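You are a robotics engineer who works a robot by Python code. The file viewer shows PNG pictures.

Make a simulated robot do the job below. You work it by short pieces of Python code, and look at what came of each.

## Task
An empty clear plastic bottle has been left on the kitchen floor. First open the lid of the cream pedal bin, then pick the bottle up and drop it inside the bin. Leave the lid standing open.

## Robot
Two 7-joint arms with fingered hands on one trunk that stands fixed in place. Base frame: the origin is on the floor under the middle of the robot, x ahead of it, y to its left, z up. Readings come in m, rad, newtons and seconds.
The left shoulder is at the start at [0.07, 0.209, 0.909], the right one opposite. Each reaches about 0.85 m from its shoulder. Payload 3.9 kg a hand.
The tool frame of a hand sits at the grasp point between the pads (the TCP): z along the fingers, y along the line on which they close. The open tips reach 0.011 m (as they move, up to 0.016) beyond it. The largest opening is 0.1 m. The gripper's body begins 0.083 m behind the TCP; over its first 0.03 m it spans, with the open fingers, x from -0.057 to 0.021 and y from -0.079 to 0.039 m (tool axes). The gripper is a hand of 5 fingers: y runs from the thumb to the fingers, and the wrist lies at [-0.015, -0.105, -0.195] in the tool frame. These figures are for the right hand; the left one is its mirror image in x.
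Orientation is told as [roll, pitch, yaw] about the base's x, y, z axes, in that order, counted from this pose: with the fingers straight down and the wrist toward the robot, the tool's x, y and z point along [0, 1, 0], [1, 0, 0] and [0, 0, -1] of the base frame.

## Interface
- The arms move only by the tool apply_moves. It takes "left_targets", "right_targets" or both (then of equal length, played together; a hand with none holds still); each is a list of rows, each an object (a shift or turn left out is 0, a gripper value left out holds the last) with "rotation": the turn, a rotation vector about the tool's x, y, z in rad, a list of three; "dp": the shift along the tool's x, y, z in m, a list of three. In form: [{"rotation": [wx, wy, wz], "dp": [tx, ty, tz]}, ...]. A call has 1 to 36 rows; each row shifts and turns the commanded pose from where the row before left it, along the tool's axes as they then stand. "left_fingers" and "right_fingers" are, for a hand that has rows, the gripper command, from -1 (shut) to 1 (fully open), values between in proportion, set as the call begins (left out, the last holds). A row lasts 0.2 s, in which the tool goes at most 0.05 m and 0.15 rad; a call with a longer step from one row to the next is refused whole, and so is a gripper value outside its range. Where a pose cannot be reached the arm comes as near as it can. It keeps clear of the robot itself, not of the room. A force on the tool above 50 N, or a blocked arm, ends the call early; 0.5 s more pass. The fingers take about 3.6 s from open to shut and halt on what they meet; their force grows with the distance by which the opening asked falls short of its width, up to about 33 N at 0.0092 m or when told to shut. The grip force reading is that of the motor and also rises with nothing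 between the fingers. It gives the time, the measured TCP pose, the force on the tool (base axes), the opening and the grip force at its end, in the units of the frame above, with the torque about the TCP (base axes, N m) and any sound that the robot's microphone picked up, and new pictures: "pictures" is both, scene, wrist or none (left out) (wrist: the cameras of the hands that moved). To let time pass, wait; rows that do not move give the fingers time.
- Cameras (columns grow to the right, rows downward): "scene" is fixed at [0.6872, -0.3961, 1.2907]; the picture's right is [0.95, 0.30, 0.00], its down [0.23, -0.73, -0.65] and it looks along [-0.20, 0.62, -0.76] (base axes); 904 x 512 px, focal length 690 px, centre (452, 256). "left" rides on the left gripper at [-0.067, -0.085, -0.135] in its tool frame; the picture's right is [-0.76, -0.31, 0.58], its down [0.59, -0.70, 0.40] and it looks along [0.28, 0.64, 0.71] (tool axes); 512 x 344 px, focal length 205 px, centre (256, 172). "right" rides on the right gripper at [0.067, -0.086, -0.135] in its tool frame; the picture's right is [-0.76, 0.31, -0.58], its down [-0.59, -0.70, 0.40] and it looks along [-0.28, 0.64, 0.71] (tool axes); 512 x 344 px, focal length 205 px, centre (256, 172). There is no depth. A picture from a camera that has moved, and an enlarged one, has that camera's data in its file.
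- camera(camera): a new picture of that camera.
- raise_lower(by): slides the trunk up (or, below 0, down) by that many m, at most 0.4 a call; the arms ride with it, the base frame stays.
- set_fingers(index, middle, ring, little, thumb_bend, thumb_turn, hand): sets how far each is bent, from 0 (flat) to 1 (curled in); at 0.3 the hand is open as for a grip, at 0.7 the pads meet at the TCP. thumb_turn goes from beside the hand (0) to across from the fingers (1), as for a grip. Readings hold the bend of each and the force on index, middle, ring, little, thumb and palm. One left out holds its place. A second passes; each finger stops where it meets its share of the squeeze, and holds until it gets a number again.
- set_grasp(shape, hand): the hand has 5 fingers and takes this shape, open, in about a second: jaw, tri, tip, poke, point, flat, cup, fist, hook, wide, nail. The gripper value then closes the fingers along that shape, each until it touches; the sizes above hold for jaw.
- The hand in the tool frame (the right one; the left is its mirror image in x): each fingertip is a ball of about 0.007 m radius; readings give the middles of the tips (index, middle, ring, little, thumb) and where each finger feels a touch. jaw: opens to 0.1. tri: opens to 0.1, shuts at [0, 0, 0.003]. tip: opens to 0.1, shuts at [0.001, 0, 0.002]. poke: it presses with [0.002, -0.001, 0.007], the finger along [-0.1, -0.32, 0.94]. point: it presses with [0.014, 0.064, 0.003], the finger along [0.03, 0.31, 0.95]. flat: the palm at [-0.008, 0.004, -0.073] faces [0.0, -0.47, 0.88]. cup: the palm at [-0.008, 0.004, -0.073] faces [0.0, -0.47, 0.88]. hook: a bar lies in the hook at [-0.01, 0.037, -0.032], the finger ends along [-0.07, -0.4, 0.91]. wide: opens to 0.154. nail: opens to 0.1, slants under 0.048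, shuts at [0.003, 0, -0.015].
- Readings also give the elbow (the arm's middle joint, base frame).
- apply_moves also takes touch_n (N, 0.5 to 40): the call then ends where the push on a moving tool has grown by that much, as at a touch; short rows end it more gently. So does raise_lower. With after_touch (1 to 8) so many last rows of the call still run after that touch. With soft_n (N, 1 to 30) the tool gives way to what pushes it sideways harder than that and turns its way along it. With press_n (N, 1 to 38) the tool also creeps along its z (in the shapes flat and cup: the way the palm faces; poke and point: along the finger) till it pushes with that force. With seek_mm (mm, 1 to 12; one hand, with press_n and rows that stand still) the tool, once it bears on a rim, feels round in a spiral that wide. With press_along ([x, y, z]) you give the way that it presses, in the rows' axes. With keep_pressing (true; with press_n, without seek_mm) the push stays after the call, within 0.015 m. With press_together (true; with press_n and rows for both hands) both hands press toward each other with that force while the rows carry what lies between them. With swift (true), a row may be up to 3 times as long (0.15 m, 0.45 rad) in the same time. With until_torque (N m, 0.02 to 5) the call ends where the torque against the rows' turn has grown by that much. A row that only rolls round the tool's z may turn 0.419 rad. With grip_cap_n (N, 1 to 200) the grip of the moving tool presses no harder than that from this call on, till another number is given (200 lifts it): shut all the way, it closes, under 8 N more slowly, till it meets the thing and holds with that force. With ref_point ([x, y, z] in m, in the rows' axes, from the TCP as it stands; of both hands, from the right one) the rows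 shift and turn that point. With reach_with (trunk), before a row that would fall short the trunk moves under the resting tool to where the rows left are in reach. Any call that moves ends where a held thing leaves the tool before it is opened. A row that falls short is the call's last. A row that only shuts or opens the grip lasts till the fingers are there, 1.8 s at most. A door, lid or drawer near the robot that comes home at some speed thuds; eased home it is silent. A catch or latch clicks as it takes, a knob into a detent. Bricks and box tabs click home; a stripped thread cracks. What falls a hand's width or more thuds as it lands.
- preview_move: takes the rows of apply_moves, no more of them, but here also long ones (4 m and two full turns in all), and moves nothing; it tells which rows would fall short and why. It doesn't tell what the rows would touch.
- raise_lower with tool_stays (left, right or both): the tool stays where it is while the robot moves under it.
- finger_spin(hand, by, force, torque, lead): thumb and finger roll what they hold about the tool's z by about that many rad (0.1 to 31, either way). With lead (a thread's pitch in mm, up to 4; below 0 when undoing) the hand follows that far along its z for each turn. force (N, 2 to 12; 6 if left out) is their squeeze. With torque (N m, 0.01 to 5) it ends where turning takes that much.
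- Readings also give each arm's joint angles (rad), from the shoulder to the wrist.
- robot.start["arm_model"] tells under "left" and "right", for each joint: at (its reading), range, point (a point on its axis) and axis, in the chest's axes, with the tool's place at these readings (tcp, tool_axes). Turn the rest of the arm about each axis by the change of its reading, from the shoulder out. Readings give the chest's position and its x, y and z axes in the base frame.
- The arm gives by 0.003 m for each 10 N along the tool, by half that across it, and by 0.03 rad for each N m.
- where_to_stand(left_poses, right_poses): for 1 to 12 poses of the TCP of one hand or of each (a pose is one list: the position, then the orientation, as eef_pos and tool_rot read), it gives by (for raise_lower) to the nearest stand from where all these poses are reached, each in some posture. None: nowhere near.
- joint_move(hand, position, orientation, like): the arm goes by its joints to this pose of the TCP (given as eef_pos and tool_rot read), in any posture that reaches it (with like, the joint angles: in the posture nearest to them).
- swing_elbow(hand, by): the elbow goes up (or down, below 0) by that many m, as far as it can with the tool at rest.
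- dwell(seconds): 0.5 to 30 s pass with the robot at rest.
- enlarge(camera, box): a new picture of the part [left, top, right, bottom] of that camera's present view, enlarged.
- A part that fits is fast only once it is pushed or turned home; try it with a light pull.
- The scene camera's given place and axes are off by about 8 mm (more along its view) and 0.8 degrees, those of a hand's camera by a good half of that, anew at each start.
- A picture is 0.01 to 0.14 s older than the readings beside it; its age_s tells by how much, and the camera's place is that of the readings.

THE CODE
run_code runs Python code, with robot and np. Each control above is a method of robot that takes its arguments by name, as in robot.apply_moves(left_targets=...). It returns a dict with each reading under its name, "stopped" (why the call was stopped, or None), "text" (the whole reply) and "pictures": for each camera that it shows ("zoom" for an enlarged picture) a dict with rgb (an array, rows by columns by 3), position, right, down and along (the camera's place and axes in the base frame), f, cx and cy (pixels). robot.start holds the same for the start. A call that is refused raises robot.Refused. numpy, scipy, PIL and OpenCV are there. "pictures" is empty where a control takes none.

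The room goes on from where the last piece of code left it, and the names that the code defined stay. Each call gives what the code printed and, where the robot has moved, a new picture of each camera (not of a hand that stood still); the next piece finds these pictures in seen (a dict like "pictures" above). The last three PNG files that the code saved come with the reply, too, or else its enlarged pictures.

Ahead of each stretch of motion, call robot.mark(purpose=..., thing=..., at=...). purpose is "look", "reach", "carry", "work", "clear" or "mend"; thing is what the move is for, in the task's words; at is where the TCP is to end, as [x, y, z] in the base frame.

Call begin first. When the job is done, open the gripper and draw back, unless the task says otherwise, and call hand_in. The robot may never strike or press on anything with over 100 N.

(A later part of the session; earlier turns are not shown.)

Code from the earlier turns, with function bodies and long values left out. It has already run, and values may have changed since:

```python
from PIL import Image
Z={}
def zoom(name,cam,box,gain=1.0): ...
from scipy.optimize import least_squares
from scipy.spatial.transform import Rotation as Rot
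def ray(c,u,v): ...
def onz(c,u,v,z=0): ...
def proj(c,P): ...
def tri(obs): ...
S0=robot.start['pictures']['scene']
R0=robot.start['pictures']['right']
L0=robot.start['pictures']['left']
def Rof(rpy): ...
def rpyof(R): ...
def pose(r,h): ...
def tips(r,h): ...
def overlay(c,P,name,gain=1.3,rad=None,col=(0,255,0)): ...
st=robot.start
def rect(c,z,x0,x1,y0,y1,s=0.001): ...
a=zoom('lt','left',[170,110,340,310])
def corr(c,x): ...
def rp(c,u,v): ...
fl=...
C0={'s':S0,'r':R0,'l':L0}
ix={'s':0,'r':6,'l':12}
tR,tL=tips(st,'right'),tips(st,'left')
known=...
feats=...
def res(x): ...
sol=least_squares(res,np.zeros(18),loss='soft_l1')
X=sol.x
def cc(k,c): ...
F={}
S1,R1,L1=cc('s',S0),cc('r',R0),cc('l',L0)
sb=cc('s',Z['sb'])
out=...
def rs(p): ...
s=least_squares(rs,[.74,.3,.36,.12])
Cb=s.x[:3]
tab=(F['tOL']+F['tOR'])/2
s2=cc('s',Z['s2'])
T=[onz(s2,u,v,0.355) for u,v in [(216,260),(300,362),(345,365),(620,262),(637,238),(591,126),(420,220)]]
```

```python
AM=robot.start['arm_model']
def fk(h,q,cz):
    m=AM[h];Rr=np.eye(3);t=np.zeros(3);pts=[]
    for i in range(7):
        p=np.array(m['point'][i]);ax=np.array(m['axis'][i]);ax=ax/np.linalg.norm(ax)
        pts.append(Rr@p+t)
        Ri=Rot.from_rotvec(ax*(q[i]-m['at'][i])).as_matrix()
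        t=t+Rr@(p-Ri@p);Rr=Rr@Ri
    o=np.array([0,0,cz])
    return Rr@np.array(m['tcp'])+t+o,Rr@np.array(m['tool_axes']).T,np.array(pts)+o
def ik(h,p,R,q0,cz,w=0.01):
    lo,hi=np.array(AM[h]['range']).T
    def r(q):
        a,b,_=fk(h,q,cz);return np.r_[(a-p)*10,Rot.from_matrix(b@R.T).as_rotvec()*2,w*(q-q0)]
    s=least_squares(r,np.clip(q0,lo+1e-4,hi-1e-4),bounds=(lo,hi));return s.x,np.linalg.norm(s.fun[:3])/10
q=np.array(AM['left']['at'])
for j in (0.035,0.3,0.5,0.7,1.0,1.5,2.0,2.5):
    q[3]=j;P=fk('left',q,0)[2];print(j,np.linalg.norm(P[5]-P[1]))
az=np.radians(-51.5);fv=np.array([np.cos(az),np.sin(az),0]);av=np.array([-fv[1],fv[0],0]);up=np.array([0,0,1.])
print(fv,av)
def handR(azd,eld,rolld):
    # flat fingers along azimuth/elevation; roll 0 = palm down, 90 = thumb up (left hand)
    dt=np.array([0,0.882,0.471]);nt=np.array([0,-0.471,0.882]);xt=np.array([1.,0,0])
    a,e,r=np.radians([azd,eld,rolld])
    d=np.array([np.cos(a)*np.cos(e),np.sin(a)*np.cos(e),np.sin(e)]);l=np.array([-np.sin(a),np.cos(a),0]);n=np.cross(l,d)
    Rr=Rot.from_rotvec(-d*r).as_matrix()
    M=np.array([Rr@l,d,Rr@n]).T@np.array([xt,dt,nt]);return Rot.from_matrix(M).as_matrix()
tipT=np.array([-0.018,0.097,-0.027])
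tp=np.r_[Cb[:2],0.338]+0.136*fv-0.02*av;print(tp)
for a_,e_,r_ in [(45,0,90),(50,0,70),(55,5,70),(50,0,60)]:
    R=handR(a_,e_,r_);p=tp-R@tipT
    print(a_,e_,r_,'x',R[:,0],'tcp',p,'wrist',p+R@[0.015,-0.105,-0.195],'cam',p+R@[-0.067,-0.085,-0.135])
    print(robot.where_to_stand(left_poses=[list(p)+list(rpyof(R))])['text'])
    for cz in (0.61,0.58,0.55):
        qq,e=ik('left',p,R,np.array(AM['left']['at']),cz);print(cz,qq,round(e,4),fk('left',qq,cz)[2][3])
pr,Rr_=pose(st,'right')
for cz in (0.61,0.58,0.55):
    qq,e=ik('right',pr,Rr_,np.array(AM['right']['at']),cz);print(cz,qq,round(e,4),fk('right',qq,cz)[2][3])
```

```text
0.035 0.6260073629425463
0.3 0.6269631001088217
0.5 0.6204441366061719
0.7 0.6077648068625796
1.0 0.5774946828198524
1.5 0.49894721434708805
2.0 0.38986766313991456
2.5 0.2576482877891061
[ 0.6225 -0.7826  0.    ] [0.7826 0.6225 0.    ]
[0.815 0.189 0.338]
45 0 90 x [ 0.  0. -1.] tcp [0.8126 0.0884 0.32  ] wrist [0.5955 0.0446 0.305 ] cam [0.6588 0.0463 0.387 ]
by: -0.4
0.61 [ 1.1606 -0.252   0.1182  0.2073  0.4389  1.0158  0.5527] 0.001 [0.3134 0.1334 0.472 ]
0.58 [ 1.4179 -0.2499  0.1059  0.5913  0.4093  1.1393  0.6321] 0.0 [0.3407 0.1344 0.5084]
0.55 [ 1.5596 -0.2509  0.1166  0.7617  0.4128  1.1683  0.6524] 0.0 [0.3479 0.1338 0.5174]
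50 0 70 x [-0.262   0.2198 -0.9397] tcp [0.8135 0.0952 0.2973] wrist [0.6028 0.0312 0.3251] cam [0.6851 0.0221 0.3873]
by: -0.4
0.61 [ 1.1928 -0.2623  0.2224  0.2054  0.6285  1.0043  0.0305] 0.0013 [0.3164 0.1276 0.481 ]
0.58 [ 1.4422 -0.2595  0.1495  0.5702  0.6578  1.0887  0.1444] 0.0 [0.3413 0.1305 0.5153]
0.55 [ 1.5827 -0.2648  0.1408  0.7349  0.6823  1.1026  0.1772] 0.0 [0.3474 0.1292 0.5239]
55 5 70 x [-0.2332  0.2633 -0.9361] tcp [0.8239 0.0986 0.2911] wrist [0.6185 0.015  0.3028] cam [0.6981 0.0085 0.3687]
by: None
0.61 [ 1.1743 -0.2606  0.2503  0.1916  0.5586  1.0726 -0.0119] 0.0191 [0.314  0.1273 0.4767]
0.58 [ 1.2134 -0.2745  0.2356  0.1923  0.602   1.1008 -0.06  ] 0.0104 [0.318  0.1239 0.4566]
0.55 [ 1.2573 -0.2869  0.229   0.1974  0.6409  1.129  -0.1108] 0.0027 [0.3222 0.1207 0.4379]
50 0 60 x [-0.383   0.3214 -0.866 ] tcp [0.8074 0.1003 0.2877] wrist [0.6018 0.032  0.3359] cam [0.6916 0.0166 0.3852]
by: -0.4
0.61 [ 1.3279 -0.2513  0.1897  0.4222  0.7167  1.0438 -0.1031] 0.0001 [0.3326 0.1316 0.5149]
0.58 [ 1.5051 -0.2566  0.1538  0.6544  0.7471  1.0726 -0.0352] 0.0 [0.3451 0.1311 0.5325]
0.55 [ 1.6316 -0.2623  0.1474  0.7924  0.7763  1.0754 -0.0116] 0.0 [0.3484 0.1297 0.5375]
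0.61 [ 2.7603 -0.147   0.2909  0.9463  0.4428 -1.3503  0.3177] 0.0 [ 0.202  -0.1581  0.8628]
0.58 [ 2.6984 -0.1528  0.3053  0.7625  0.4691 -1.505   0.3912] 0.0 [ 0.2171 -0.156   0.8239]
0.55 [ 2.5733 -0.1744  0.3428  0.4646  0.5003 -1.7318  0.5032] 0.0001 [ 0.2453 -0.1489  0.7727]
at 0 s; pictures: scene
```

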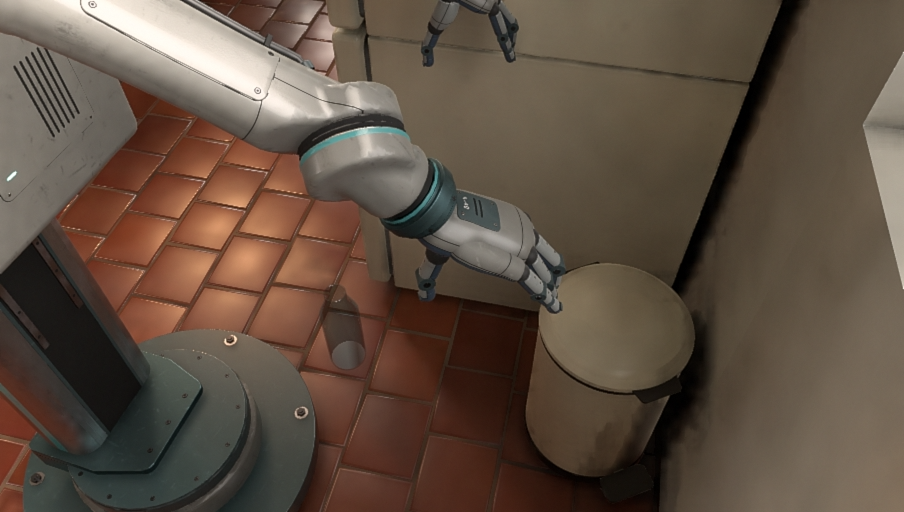

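```python
print(tri([(S1,750,82),(L1,224,65)]))
zs=tri([(S1,750,82),(L1,224,65)])[0][2]
print([onz(S1,u,v,zs) for u,v in [(368,35),(550,58),(750,82),(333,28),(362,30)]],[onz(L1,u,v,zs) for u,v in [(224,65),(221,270),(220,340)]])
print('window',tri([(S1,864,126),(R1,345,0)]))
print(robot.preview_move(left_targets=[{'dp':[0,0.02,0]}]))
```

```text
(array([0.8474, 0.5506, 0.6782]), [0.0021, 0.0021])
[array([0.2626, 0.5042, 0.6782]), array([0.5536, 0.5276, 0.6782]), array([0.8481, 0.5546, 0.6782]), array([0.2008, 0.5064, 0.6782]), array([0.2479, 0.5148, 0.6782])] [array([0.8432, 0.5474, 0.6782]), array([0.4171, 0.5083, 0.6782]), array([0.3513, 0.5022, 0.6782])]
window (array([0.8898, 0.1612, 0.8833]), [0.0202, 0.0202])
{'stopped': None, 'text': 'every row is in reach\nleft fingertips at the last pose, as now bent (base frame): [[0.532, 0.43, 0.735], [0.527, 0.446, 0.731], [0.522, 0.462, 0.736], [0.512, 0.474, 0.757], [0.425, 0.392, 0.732]]', 'every row is in reach': '', 'left fingertips at the last pose, as now bent (base frame)': [[0.532, 0.43, 0.735], [0.527, 0.446, 0.731], [0.522, 0.462, 0.736], [0.512, 0.474, 0.757], [0.425, 0.392, 0.732]], 'pictures': {}}
at 0 s; pictures: scene
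```

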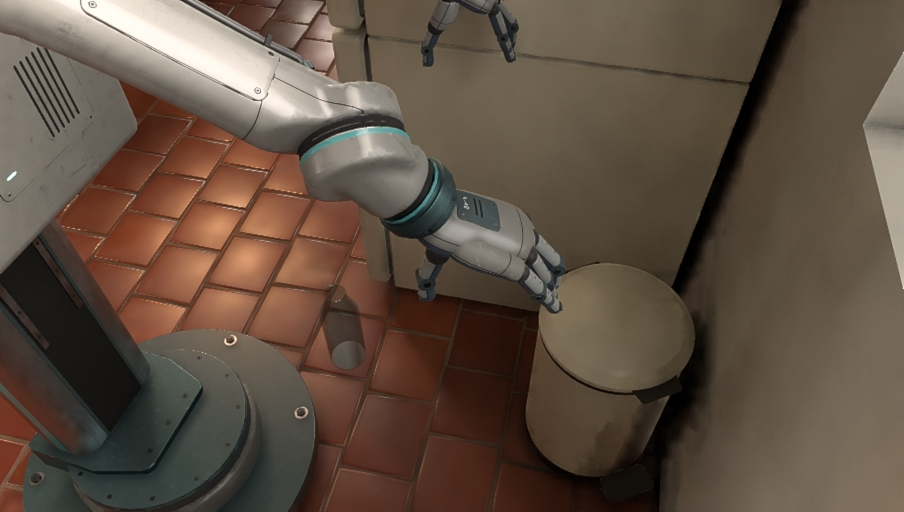

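```python
robot.mark(purpose='reach',thing='lid of the cream pedal bin',at=[0.81,0.09,0.31])
r=robot.raise_lower(by=-0.34,tool_stays='right');print(r['text'])
```

```text
time: 5.5
left_eef_pos: [0.4611, 0.4058, 0.3962]
left_tool_rot: [-0.001, 0.0, 0.391]
left_ft_force: [-0.8, -0.1, -0.8]
left_torque: [-0.02, 0.01, -0.02]
left_finger_gap: 0.0999
left_grasp_force: 0.1
left_shape: jaw
left_bend: [0.3, 0.3, 0.3, 0.3, 0.3, 0.98]
left_finger forces: [0.1, 0.0, 0.0, 0.0, 0.1, 0.0]
left_fingertips: [[-0.0051, 0.0551, -0.0003], [0.0111, 0.0572, 0.0042], [0.0274, 0.0577, -0.0005], [0.0428, 0.0543, -0.0207], [0.0, -0.0581, 0.0031]]
left_joint angles: [2.962, 0.227, -0.496, 2.215, -0.171, -0.024, 0.003]
left_elbow: [0.147, 0.2856, 0.8355]
right_eef_pos: [0.5984, 0.0, 0.7693]
right_tool_rot: [-0.001, 0.0, 0.388]
right_ft_force: [0.1, 0.5, -0.8]
right_torque: [0.0, -0.01, -0.02]
right_finger_gap: 0.0998
right_grasp_force: 0.1
right_shape: jaw
right_bend: [0.3, 0.3, 0.3, 0.3, 0.3, 0.98]
right_finger forces: [0.1, 0.0, 0.0, 0.1, 0.0, 0.0]
right_fingertips: [[0.0059, 0.0546, 0.0004], [-0.011, 0.057, 0.0041], [-0.0283, 0.0572, 0.0003], [-0.0429, 0.0529, -0.0209], [0.0, -0.0585, 0.0022]]
right_joint angles: [2.67, -0.164, 0.288, 0.682, 0.51, -1.569, 0.412]
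right_elbow: [0.2258, -0.1523, 0.8094]
trunk travel left (down, up): [-0.211, 0.629]
chest position: [0.0018, -0.0011, 0.5685]
chest axes: [[1.0, 0.0, -0.0002], [0.0, 1.0, 0.0], [0.0002, 0.0, 1.0]]
at 6 s; pictures: scene, left
```

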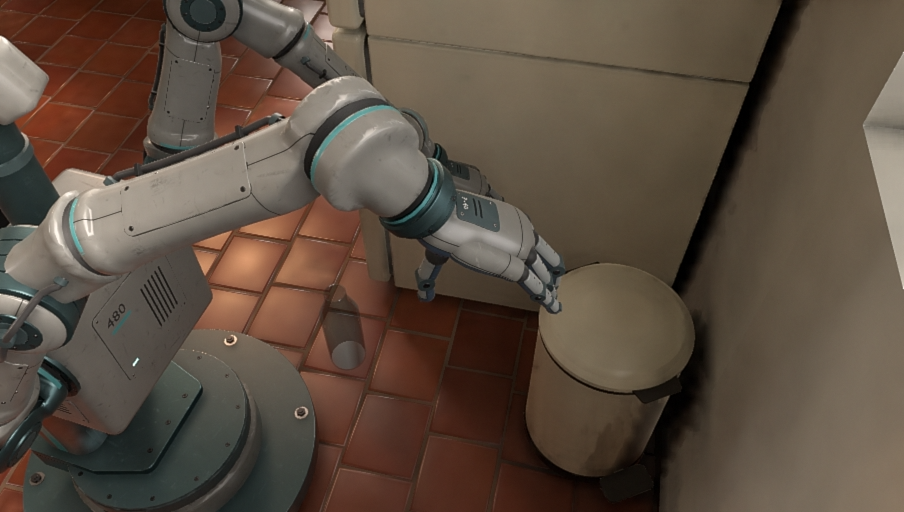

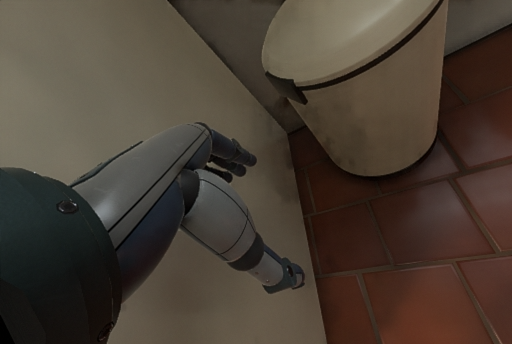

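```python
a=zoom('lh2','left',[250,40,350,115],1.8);Image.open('lh2.png').resize((1024,688),Image.BICUBIC).save('lh2.png')
def rows_of(p,R,path):
    out=[]
    for p2,R2 in path:
        out.append({'dp':[float(x) for x in R.T@(p2-p)],'rotation':[float(x) for x in Rot.from_matrix(R.T@R2).as_rotvec()]});p,R=p2,R2
    return out
def slerp(Ra,Rb,t): return Ra@Rot.from_rotvec(t*Rot.from_matrix(Ra.T@Rb).as_rotvec()).as_matrix()
def bez(P,t):
    P=np.array(P,float)
    while len(P)>1: P=P[:-1]*(1-t)+P[1:]*t
    return P[0]
def ease(n,k=3):
    w=np.array([min(1,(i+1)/k,(n-i)/k) for i in range(n)]);return np.cumsum(w)/w.sum()
def curve(P,Ra,Rb,n,k=3,rf=lambda t:t):
    ts=np.linspace(0,1,300);pts=np.array([bez(P,t) for t in ts]);s=np.r_[0,np.cumsum(np.linalg.norm(np.diff(pts,axis=0),axis=1))];s/=s[-1]
    return [(bez(P,np.interp(e,s,ts)),slerp(Ra,Rb,rf(e))) for e in ease(n,k)]
def mx(rows): return max(np.linalg.norm(x['dp']) for x in rows),max(np.linalg.norm(x['rotation']) for x in rows)
def dbin(P):
    P=np.atleast_2d(P);dr=np.linalg.norm(P[:,:2]-Cb[:2],axis=1)-0.126;dz=P[:,2]-0.38
    return np.where((dr>0)&(dz>0),np.hypot(dr,dz),np.maximum(dr,dz))
def dwall(P): P=np.atleast_2d(P);return 0.924-0.09*P[:,1]-P[:,0]
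def dfr(P): P=np.atleast_2d(P);return 0.474+0.085*P[:,0]-P[:,1]
JAW=np.array(st['left_fingertips']+[[0.058,0.04,-0.05],[0.0,0.067,-0.03],[0.04,0.067,-0.03],[-0.067,-0.085,-0.135]])
p0,Ra=pose(r,'left')
Rl=handR(45,0,80)
pre=tp-Rl@tipT-0.07*np.array([np.cos(np.radians(60)),np.sin(np.radians(60)),0])
path=curve([p0,[0.48,0.06,0.36],pre],Ra,Rl,17)
rows=rows_of(p0,Ra,path);print(pre,mx(rows))
q=np.array(r['left_joint angles'])
for p,R in path:
    q,e=ik('left',p,R,q,0.5685);P=p+JAW@R.T
    print(p,q.round(2),round(e,3),fk('left',q,0.5685)[2][3].round(2),dbin(P).min().round(3),dwall(P).min().round(3),dfr(P).min().round(3))
print(robot.preview_move(left_targets=rows_of(p0,Ra,path+[(tp-Rl@tipT,Rl)]))['text'])
```

```text
lh2 (344, 512, 3) 940.9 54.2 605.4
[0.7747 0.0307 0.3082] (np.float64(0.03666559614117216), np.float64(0.10634569651744126))
[0.4619 0.3937 0.3949] [ 2.97  0.22 -0.48  2.24 -0.17  0.01  0.03] 0.0 [0.14 0.28 0.84] 0.128 0.363 0.051
[0.4639 0.3695 0.3923] [ 2.97  0.19 -0.44  2.3  -0.25  0.1   0.17] 0.0 [0.15 0.27 0.84] 0.119 0.366 0.072
[0.4686 0.3333 0.388 ] [ 2.95  0.15 -0.37  2.38 -0.2   0.24  0.21] 0.0 [0.15 0.26 0.84] 0.106 0.368 0.105
[0.4754 0.2976 0.3835] [ 2.92  0.11 -0.28  2.43 -0.13  0.39  0.24] 0.0 [0.16 0.25 0.84] 0.096 0.368 0.139
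[0.4847 0.2625 0.3786] [ 2.87  0.07 -0.18  2.47 -0.06  0.54  0.28] 0.0 [0.17 0.23 0.84] 0.089 0.366 0.172
[0.4967 0.2282 0.3733] [ 2.8   0.02 -0.06  2.47  0.02  0.69  0.31] 0.0 [0.19 0.22 0.83] 0.084 0.359 0.206
[0.5118 0.1953 0.3677] [ 2.72 -0.03  0.05  2.44  0.1   0.83  0.35] 0.0 [0.21 0.2  0.82] 0.081 0.349 0.239
[0.5302 0.1642 0.3616] [ 2.63 -0.08  0.14  2.38  0.17  0.96  0.38] 0.0 [0.24 0.18 0.8 ] 0.078 0.335 0.271
[0.552  0.1355 0.3552] [ 2.53 -0.13  0.21  2.29  0.23  1.06  0.41] 0.0 [0.26 0.16 0.78] 0.077 0.318 0.302
[0.5773 0.1098 0.3486] [ 2.43 -0.19  0.26  2.17  0.28  1.15  0.44] 0.0 [0.28 0.15 0.76] 0.075 0.298 0.33
[0.6057 0.0876 0.3417] [ 2.32 -0.23  0.28  2.03  0.32  1.21  0.46] 0.0 [0.29 0.13 0.74] 0.071 0.275 0.354
[0.6366 0.0691 0.3348] [ 2.21 -0.27  0.28  1.87  0.36  1.26  0.47] 0.0 [0.31 0.12 0.71] 0.067 0.248 0.375
[0.6694 0.0545 0.328 ] [ 2.08 -0.3   0.26  1.68  0.38  1.3   0.47] 0.0 [0.32 0.12 0.68] 0.065 0.219 0.393
[0.7037 0.0434 0.3212] [ 1.95 -0.31  0.25  1.47  0.4   1.32  0.47] 0.0 [0.33 0.11 0.64] 0.065 0.188 0.408
[0.7389 0.0356 0.3146] [ 1.79 -0.32  0.23  1.21  0.42  1.32  0.45] 0.0 [0.34 0.11 0.6 ] 0.068 0.155 0.421
[0.7627 0.032  0.3103] [ 1.66 -0.32  0.22  1.    0.43  1.3   0.43] 0.0 [0.34 0.11 0.56] 0.072 0.133 0.428
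[0.7747 0.0307 0.3082] [ 1.59 -0.32  0.21  0.87  0.44  1.28  0.41] 0.0 [0.34 0.11 0.54] 0.075 0.122 0.431
every row is in reach
left fingertips at the last pose, as now bent (base frame): [[0.826, 0.143, 0.317], [0.828, 0.146, 0.3], [0.822, 0.151, 0.284], [0.799, 0.155, 0.272], [0.794, 0.036, 0.302]]
at 6 s; pictures: scene, lh2.png
```

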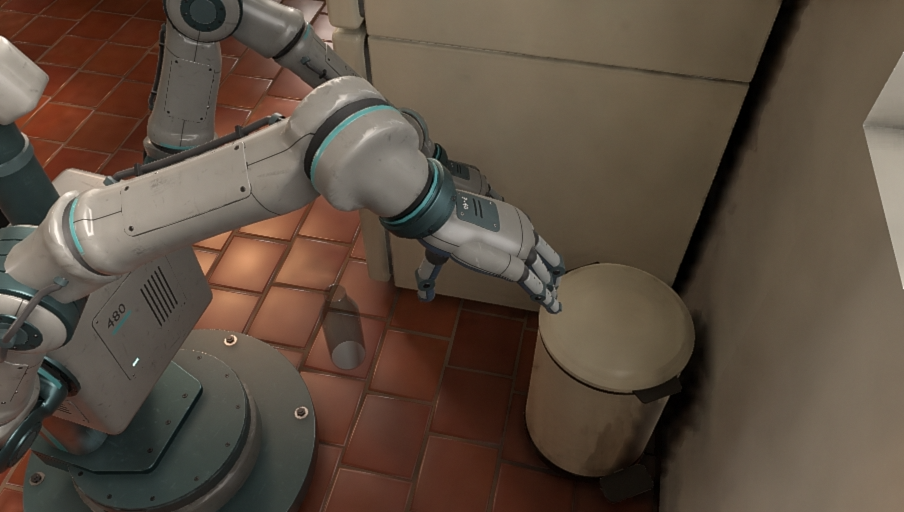

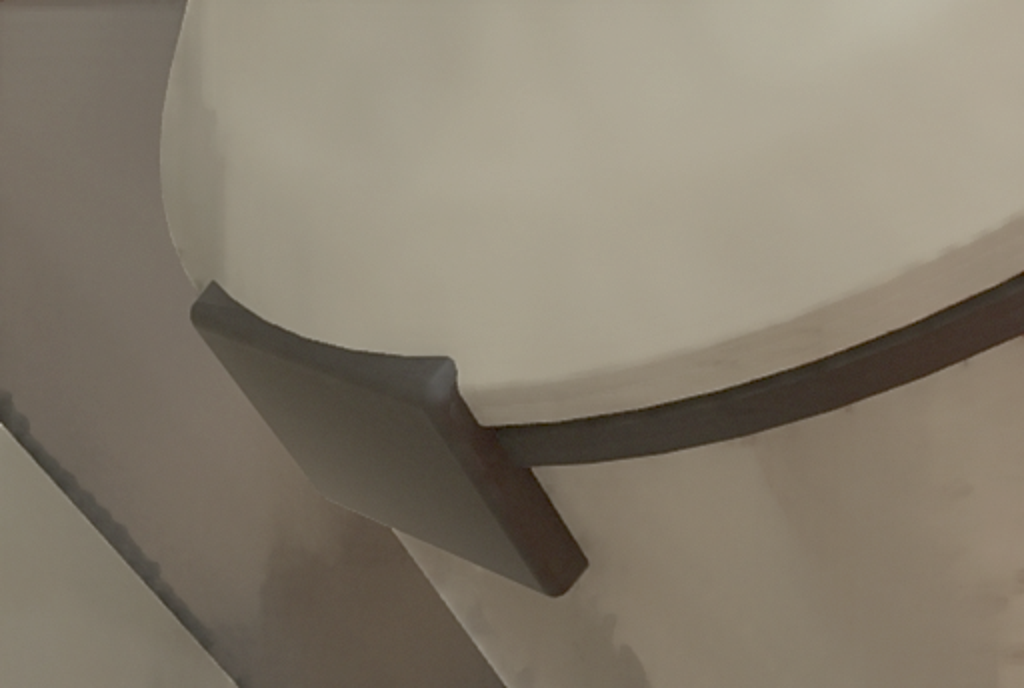

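```python
def show(r,h='left'):
    print('t',r['time'],'stopped',r['stopped'])
    for l in r['text'].split('\n'):
        if not l.startswith(('right_','chest axes','time')): print('  ',l)
r=robot.apply_moves(left_targets=rows);show(r)
if not r['stopped']:
    r=robot.set_grasp(shape='flat',hand='left');show(r);print(tips(r,'left'))
```

```text
t 9.3 stopped None
   left_eef_pos: [0.7729, 0.0311, 0.3063]
   left_tool_rot: [-1.413, -0.082, 1.269]
   left_ft_force: [-0.7, -0.9, -0.6]
   left_torque: [0.0, -0.03, 0.0]
   left_finger_gap: 0.0999
   left_grasp_force: 0.0
   left_shape: jaw
   left_bend: [0.3, 0.3, 0.3, 0.3, 0.3, 0.98]
   left_finger forces: [0.1, 0.1, 0.1, 0.0, 0.1, 0.0]
   left_fingertips: [[-0.0051, 0.0551, -0.0003], [0.0111, 0.0572, 0.0042], [0.0274, 0.0577, -0.0005], [0.0428, 0.0543, -0.0207], [0.0, -0.0581, 0.0031]]
   left_joint angles: [1.564, -0.237, 0.377, 0.883, 0.262, 1.349, 0.326]
   left_elbow: [0.3461, 0.1291, 0.5403]
   left joints allow a turn about the tool's z of: [3.665, -4.189]
   trunk travel left (down, up): [-0.211, 0.629]
   chest position: [0.0017, -0.0011, 0.5687]
t 10.2 stopped None
   left_eef_pos: [0.7715, 0.0321, 0.3066]
   left_tool_rot: [-1.413, -0.082, 1.267]
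   left_ft_force: [0.1, -0.4, 0.3]
   left_torque: [-0.03, -0.03, 0.01]
   left_finger_gap: 0.093
   left_grasp_force: 0.2
   left_shape: flat
   left_bend: [0.01, 0.01, 0.02, 0.02, 0.7, 0.08]
   left_finger forces: [0.0, 0.0, 0.1, 0.0, 0.1, 0.1]
   left_fingertips: [[-0.012, 0.0909, -0.0249], [0.0115, 0.0996, -0.0205], [0.0314, 0.0922, -0.0239], [0.0542, 0.0715, -0.0358], [-0.0476, 0.0526, -0.0448]]
   left_joint angles: [1.567, -0.236, 0.375, 0.888, 0.26, 1.347, 0.328]
   left_elbow: [0.3468, 0.1318, 0.5429]
   trunk travel left (down, up): [-0.211, 0.629]
   chest position: [0.0017, -0.0011, 0.5687]
[[0.7765 0.1241 0.3298]
 [0.7804 0.1341 0.3066]
 [0.7724 0.1304 0.287 ]
 [0.7521 0.117  0.2647]
 [0.7508 0.0889 0.3648]]
at 10 s; pictures: scene, left
```

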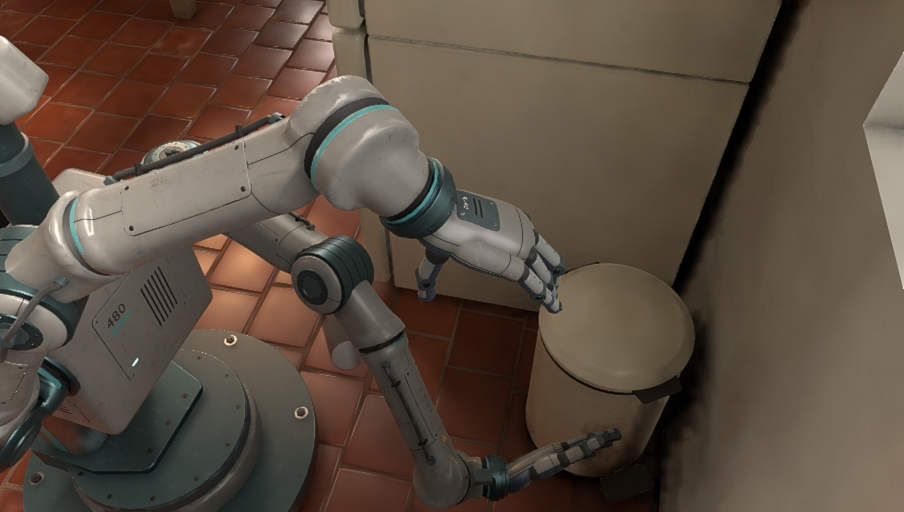

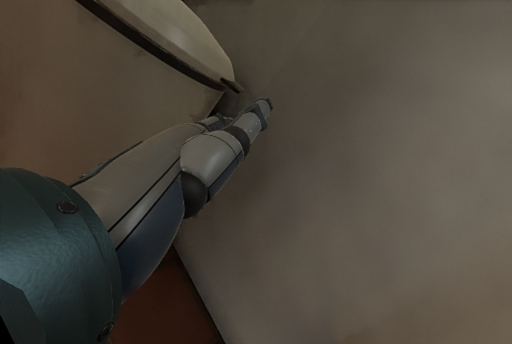

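```python
a=zoom('lt3','left',[195,60,275,130],1.8);overlay(cc('l',a),np.array(T),'lt3',gain=2);Image.open('lt3.png').resize((1024,688),Image.BICUBIC).save('lt3.png')
print(proj(cc('l',a),np.array(T))*2)
b=zoom('st3','scene',[540,360,700,480],1.8);overlay(cc('s',b),tips(r,'left'),'st3',gain=1.6,rad=0.007)
def fa(P): P=np.atleast_2d(P);return np.c_[(P-Cb)@fv,(P-Cb)@av,P[:,2]]
print(fa(np.array(T)));print(fa(tips(r,'left')))
```

```text
lt3 (344, 512, 3) 1008.1 359.2 550.4
[[395.9369 138.5252]
 [552.0342 269.7235]
 [582.0624 288.1169]
 [636.9191 286.6217]
 [625.9739 273.144 ]
 [516.0688 173.8192]
 [496.6803 187.4781]]
st3 (512, 904, 3) 2943.2 -264.8 -443.7
[[ 0.1192 -0.0398  0.355 ]
 [ 0.1422 -0.0364  0.355 ]
 [ 0.1456 -0.0293  0.355 ]
 [ 0.1455  0.0271  0.355 ]
 [ 0.1424  0.0327  0.355 ]
 [ 0.1198  0.0377  0.355 ]
 [ 0.1253 -0.0015  0.355 ]]
[[ 0.1629 -0.0905  0.3298]
 [ 0.1574 -0.0813  0.3066]
 [ 0.1553 -0.0898  0.287 ]
 [ 0.1533 -0.1141  0.2647]
 [ 0.1744 -0.1326  0.3648]]
at 10 s; pictures: lt3.png, st3.png
```

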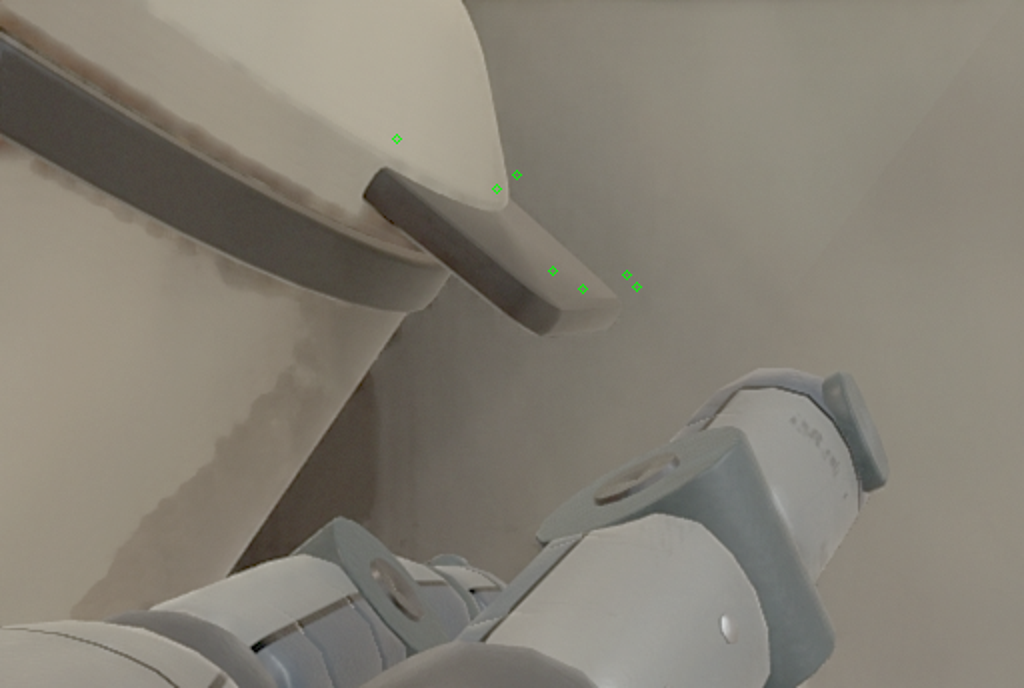

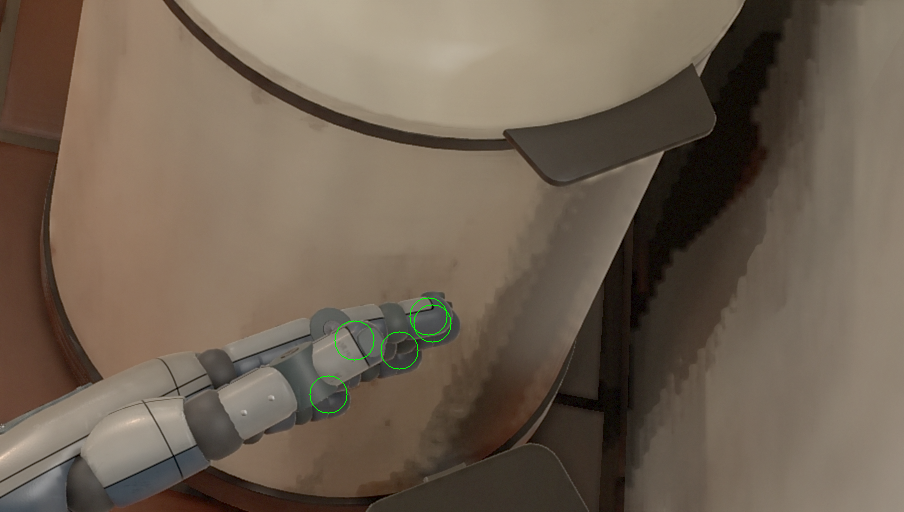

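```python
la=cc('l',Z['lt3'])
pIL=tri([(s2,216,260),(la,386/2,168/2)]);print(pIL)
Cb=Cb+np.array([0.0003,0.0013,0])
tipT=np.array(r['left_fingertips'][0])
def W(f,s,z): return np.r_[Cb[:2],z]+f*fv+s*av
cmd=(pre,Rl)
R2=handR(45,0,92)
t0=pre+Rl@tipT;t1=W(0.138,-0.020,0.333)
path=[(p-R@tipT,R) for p,R in curve([t0,W(0.141,-0.06,0.332),t1],Rl,R2,8)]
pm,Rm=pose(r,'left');print('cmd-meas',pre-pm,Rot.from_matrix(Rl@Rm.T).as_rotvec())
rows=rows_of(*cmd,path);print(mx(rows))
pv=robot.preview_move(left_targets=rows);print(pv['text']);print(fa(np.array(pv['left fingertips at the last pose, as now bent (base frame)'])),t1)
```

```text
(array([0.7901, 0.1911, 0.3517]), [0.001, 0.001])
cmd-meas [ 0.0032 -0.0014  0.0016] [-0.0011 -0.0033  0.0023]
(np.float64(0.013045804886692634), np.float64(0.034906585039886646))
every row is in reach
left fingertips at the last pose, as now bent (base frame): [[0.814, 0.19, 0.332], [0.823, 0.196, 0.309], [0.818, 0.189, 0.288], [0.801, 0.172, 0.266], [0.785, 0.158, 0.368]]
[[ 0.1354 -0.0212  0.332 ]
 [ 0.1363 -0.0104  0.309 ]
 [ 0.1387 -0.0187  0.288 ]
 [ 0.1414 -0.0426  0.266 ]
 [ 0.1424 -0.0638  0.368 ]] [0.8166 0.1888 0.333 ]
at 10 s; pictures: scene
```

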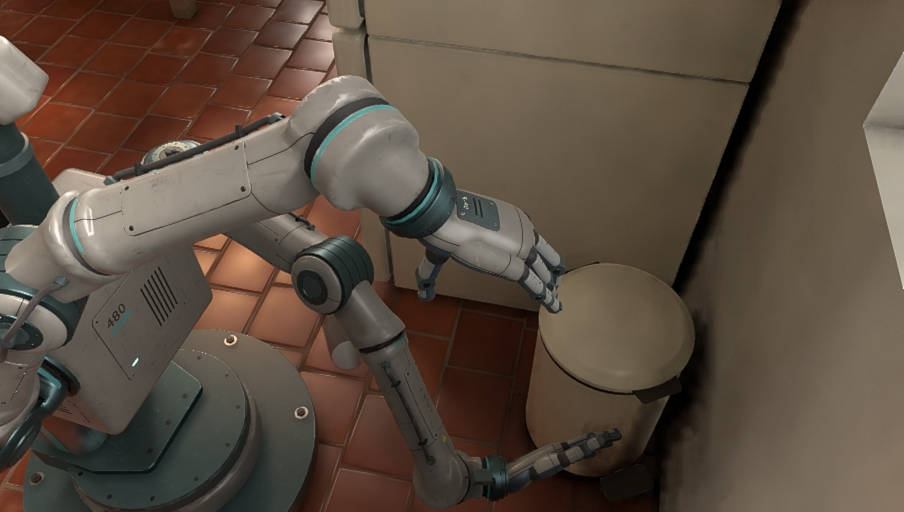

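```python
pm,Rm=pose(r,'left')
t0=pm+Rm@tipT;t1=W(0.1375,-0.020,0.332)
path=[(p-R@tipT,R) for p,R in curve([t0,W(0.141,-0.06,0.331),t1],Rm,R2,8)]
robot.mark(purpose='reach',thing='lid of the cream pedal bin',at=[float(x) for x in path[-1][0]])
r=robot.apply_moves(left_targets=rows_of(pm,Rm,path));show(r);print(fa(tips(r,'left')))
a=zoom('lt4','left',[160,60,300,170],2);Image.open('lt4.png').resize((1024,688),Image.BICUBIC).save('lt4.png')
b=zoom('st4','scene',[580,350,710,450],1.8)
```

```text
t 12.3 stopped None
   left_eef_pos: [0.8152, 0.0947, 0.3234]
   left_tool_rot: [-1.606, 0.016, 1.274]
   left_ft_force: [-0.4, -0.4, 0.2]
   left_torque: [0.0, 0.01, 0.01]
   left_finger_gap: 0.093
   left_grasp_force: 0.0
   left_shape: flat
   left_bend: [0.0, 0.0, 0.0, 0.0, 0.7, 0.0]
   left_finger forces: [0.0, 0.0, 0.0, 0.0, 0.0, 0.1]
   left_fingertips: [[-0.0117, 0.0919, -0.0268], [0.0118, 0.1022, -0.0221], [0.032, 0.0936, -0.0254], [0.0546, 0.0728, -0.0381], [-0.041, 0.056, -0.0438]]
   left_joint angles: [1.433, -0.15, 0.367, 0.63, 0.148, 1.206, 0.583]
   left_elbow: [0.3504, 0.1563, 0.502]
   left joints allow a turn about the tool's z of: [0.175, -1.571]
   trunk travel left (down, up): [-0.211, 0.629]
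   chest position: [0.0017, -0.0011, 0.5687]
[[ 0.1362 -0.0191  0.3327]
 [ 0.1352 -0.0078  0.3092]
 [ 0.1381 -0.0167  0.289 ]
 [ 0.1403 -0.0408  0.2663]
 [ 0.1414 -0.0586  0.3619]]
lt4 (344, 512, 3) 641.5 337.3 350.3
st4 (512, 904, 3) 3531.8 -536.2 -481.3
at 12 s; pictures: scene, left, lt4.png, st4.png
```

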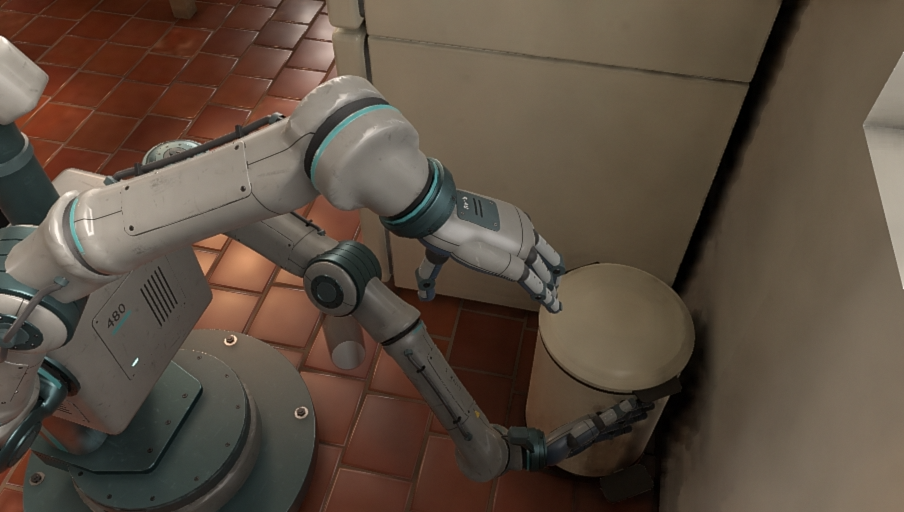

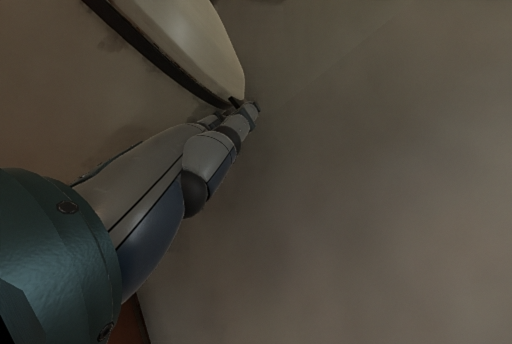

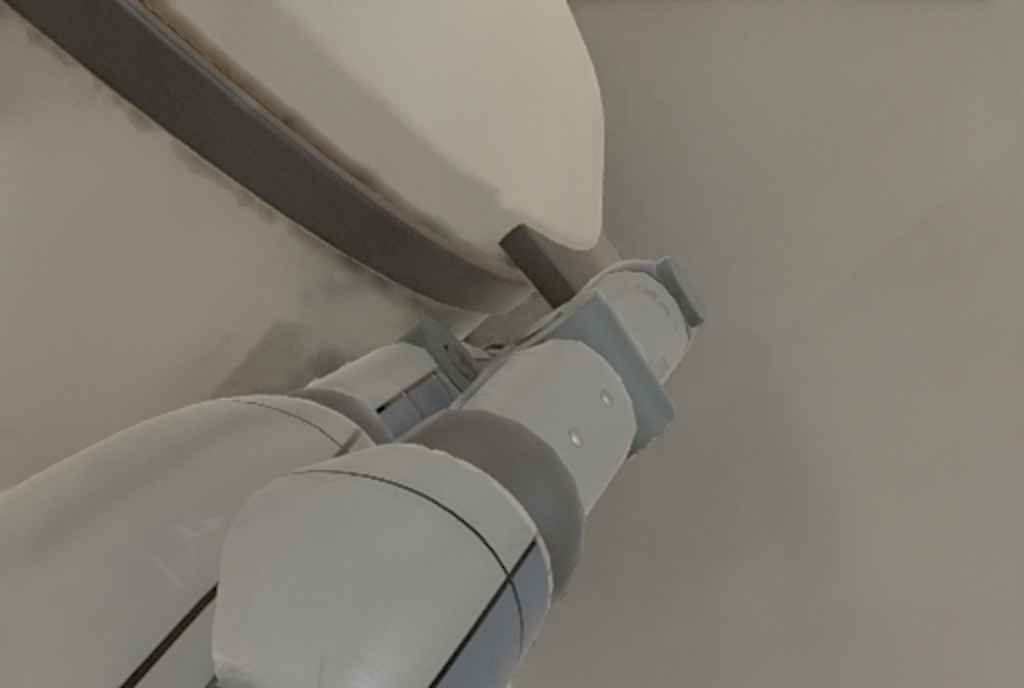

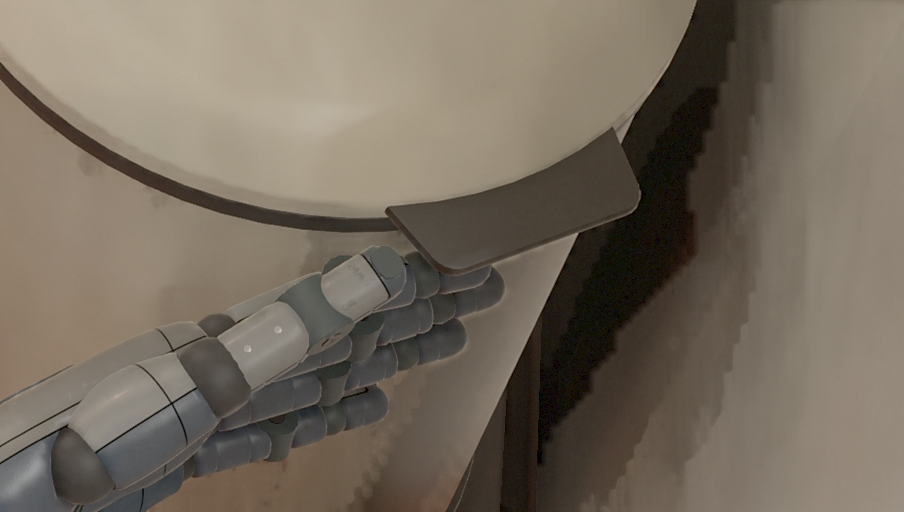

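```python
FT=np.array(r['left_fingertips']);tipT=FT[0]
fh,zh=-0.124,0.349
def arc(thd,u,w=-0.009,s=-0.019):
    t=np.radians(thd);return W(fh+u*np.cos(t)-w*np.sin(t),s,zh+u*np.sin(t)+w*np.cos(t))
def lidpose(thd,u=None,w=-0.009):
    roll=np.interp(thd,[-1.7,3,20,60,100],[92,101,114,118,122])
    if u is None: u=np.interp(thd,[-1.7,2,10,30,90],[0.2605,0.2615,0.261,0.259,0.258])
    R=handR(45,0,roll);return arc(thd,u,w)-R@tipT,R
ths=[-0.8,0.2,1.5,3,5,7.5,10.5,14,18,22,27,32,37,42,47,52,56,59,60]
pm,Rm=pose(r,'left');path=[lidpose(t) for t in ths];rows=rows_of(pm,Rm,path);print(mx(rows))
q=np.array(r['left_joint angles'])
for t in ths+[70,80,90,100]:
    p,R=lidpose(t);P=p+FT@R.T;q,e=ik('left',p,R,q,0.5687)
    print(t,np.linalg.norm(P[:,:2]-Cb[:2],axis=1).round(3),P[:,2].round(3),q.round(2),fk('left',q,0.5687)[2][3].round(2))
print(robot.preview_move(left_targets=rows_of(pm,Rm,path+[lidpose(t) for t in (70,80,90,100)]))['text'])
```

```text
(np.float64(0.02322967893744468), np.float64(0.05338654182570894))
-0.8 [0.138 0.136 0.141 0.148 0.153] [0.336 0.313 0.293 0.27  0.366] [ 1.44 -0.15  0.37  0.64  0.14  1.22  0.61] [0.35 0.16 0.51]
0.2 [0.138 0.138 0.142 0.151 0.152] [0.341 0.317 0.297 0.275 0.37 ] [ 1.45 -0.15  0.37  0.64  0.13  1.23  0.63] [0.35 0.15 0.51]
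1.5 [0.139 0.139 0.145 0.154 0.152] [0.347 0.323 0.304 0.281 0.376] [ 1.46 -0.15  0.37  0.64  0.12  1.24  0.67] [0.35 0.15 0.51]
3 [0.139 0.14  0.147 0.157 0.15 ] [0.354 0.33  0.311 0.288 0.383] [ 1.47 -0.15  0.37  0.65  0.11  1.26  0.7 ] [0.35 0.15 0.51]
5 [0.138 0.14  0.148 0.158 0.149] [0.363 0.34  0.32  0.298 0.392] [ 1.5  -0.15  0.37  0.68  0.1   1.28  0.72] [0.35 0.16 0.52]
7.5 [0.137 0.14  0.148 0.159 0.148] [0.374 0.351 0.332 0.31  0.403] [ 1.54 -0.14  0.37  0.73  0.09  1.31  0.75] [0.35 0.16 0.53]
10.5 [0.136 0.139 0.148 0.16  0.145] [0.388 0.365 0.346 0.324 0.416] [ 1.58 -0.13  0.38  0.78  0.08  1.34  0.78] [0.35 0.16 0.54]
14 [0.132 0.137 0.146 0.159 0.141] [0.403 0.381 0.362 0.34  0.432] [ 1.63 -0.12  0.38  0.84  0.07  1.37  0.81] [0.36 0.16 0.56]
18 [0.128 0.133 0.144 0.158 0.135] [0.421 0.399 0.381 0.359 0.449] [ 1.69 -0.11  0.38  0.91  0.06  1.41  0.85] [0.36 0.17 0.58]
22 [0.122 0.128 0.139 0.154 0.129] [0.438 0.416 0.398 0.377 0.465] [ 1.75 -0.09  0.39  0.98  0.05  1.44  0.87] [0.36 0.17 0.59]
27 [0.113 0.119 0.13  0.145 0.121] [0.459 0.437 0.419 0.398 0.486] [ 1.84 -0.07  0.39  1.08  0.05  1.46  0.88] [0.35 0.18 0.62]
32 [0.102 0.109 0.12  0.135 0.111] [0.479 0.457 0.439 0.418 0.506] [ 1.92 -0.04  0.39  1.17  0.05  1.47  0.89] [0.35 0.19 0.64]
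37 [0.09  0.097 0.108 0.124 0.101] [0.498 0.476 0.458 0.437 0.525] [ 1.99 -0.01  0.39  1.26  0.04  1.48  0.9 ] [0.34 0.2  0.66]
42 [0.077 0.083 0.095 0.112 0.09 ] [0.515 0.494 0.476 0.456 0.543] [2.06 0.02 0.38 1.35 0.03 1.49 0.91] [0.34 0.2  0.68]
47 [0.062 0.068 0.08  0.098 0.079] [0.532 0.511 0.493 0.472 0.559] [2.13 0.06 0.37 1.43 0.02 1.5  0.93] [0.33 0.21 0.7 ]
52 [0.046 0.052 0.064 0.083 0.069] [0.547 0.526 0.509 0.488 0.574] [2.2  0.09 0.36 1.51 0.01 1.5  0.94] [0.32 0.23 0.72]
56 [0.034 0.038 0.05  0.071 0.063] [0.558 0.537 0.52  0.499 0.585] [ 2.25  0.12  0.35  1.57 -0.01  1.51  0.95] [0.31 0.23 0.73]
59 [0.025 0.027 0.04  0.062 0.061] [0.566 0.545 0.528 0.507 0.593] [ 2.29  0.15  0.34  1.61 -0.02  1.51  0.96] [0.3  0.24 0.74]
60 [0.023 0.023 0.037 0.059 0.06 ] [0.568 0.547 0.53  0.509 0.595] [ 2.3   0.15  0.34  1.63 -0.02  1.51  0.97] [0.3  0.24 0.74]
70 [0.033 0.019 0.016 0.038 0.069] [0.589 0.568 0.551 0.53  0.615] [ 2.42  0.23  0.29  1.77 -0.07  1.51  1.01] [0.28 0.27 0.76]
80 [0.073 0.061 0.051 0.052 0.099] [0.602 0.581 0.564 0.544 0.628] [ 2.53  0.3   0.22  1.9  -0.13  1.51  1.05] [0.25 0.29 0.78]
90 [0.117 0.105 0.094 0.088 0.138] [0.607 0.586 0.57  0.55  0.633] [ 2.64  0.37  0.12  2.01 -0.22  1.52  1.1 ] [0.23 0.31 0.79]
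100 [0.161 0.15  0.138 0.129 0.18 ] [0.605 0.584 0.568 0.548 0.631] [ 2.72  0.43  0.01  2.1  -0.32  1.53  1.16] [0.2  0.33 0.8 ]
every row is in reach
left fingertips at the last pose, as now bent (base frame): [[0.632, 0.421, 0.605], [0.648, 0.421, 0.585], [0.65, 0.406, 0.567], [0.641, 0.38, 0.548], [0.594, 0.403, 0.63]]
at 12 s; pictures: scene
```

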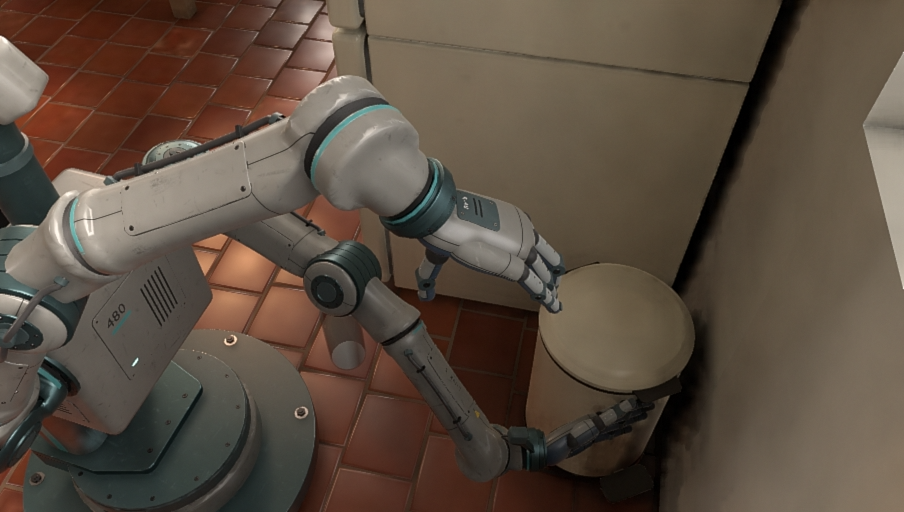

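```python
ths=[-0.8,0.2,1.5,3,5,7.5,10.5,14,18,22,26,30,34,38,42,46,49,50]
path=[lidpose(t) for t in ths]
robot.mark(purpose='work',thing='lid of the cream pedal bin',at=[float(x) for x in lidpose(90)[0]])
r=robot.apply_moves(left_targets=rows_of(pm,Rm,path));show(r);print(fa(tips(r,'left')))
a=zoom('lt5','left',[140,40,320,190],2);Image.open('lt5.png').resize((1024,688),Image.BICUBIC).save('lt5.png')
b=zoom('st5','scene',[560,180,700,290],1.6)
b=zoom('st5b','scene',[490,170,730,512],1.6)
```

```text
t 16.5 stopped None
   left_eef_pos: [0.7606, 0.1636, 0.56]
   left_tool_rot: [-1.988, 0.214, 1.232]
   left_ft_force: [0.8, -1.3, -0.7]
   left_torque: [-0.06, 0.01, 0.01]
   left_finger_gap: 0.0001
   left_grasp_force: 0.1
   left_shape: flat
   left_bend: [0.0, 0.0, 0.0, 0.0, 0.7, 0.0]
   left_finger forces: [0.8, 0.0, 0.1, 0.1, 0.1, 0.0]
   left_fingertips: [[-0.0127, 0.0934, -0.028], [0.0118, 0.1022, -0.0221], [0.032, 0.0936, -0.0254], [0.0546, 0.0728, -0.0381], [-0.041, 0.056, -0.0438]]
   left_touch: [[-0.018, 0.0832, -0.0403], -, -, -, -]
   left_joint angles: [2.164, 0.077, 0.37, 1.468, 0.017, 1.497, 0.929]
   left_elbow: [0.3236, 0.2189, 0.7077]
   left joints allow a turn about the tool's z of: [3.491, -3.665]
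   trunk travel left (down, up): [-0.211, 0.629]
   chest position: [0.0017, -0.0011, 0.5687]
[[ 0.0483 -0.0184  0.5404]
 [ 0.059  -0.0066  0.519 ]
 [ 0.07   -0.0145  0.5015]
 [ 0.0817 -0.0377  0.4807]
 [ 0.0436 -0.0596  0.5674]]
lt5 (344, 512, 3) 470.5 315.6 302.7
st5 (512, 904, 3) 3210.7 -376.5 353.7
st5b (512, 904, 3) 1032.7 227.3 128.7
at 17 s; pictures: scene, left, lt5.png, st5.png, st5b.png
```

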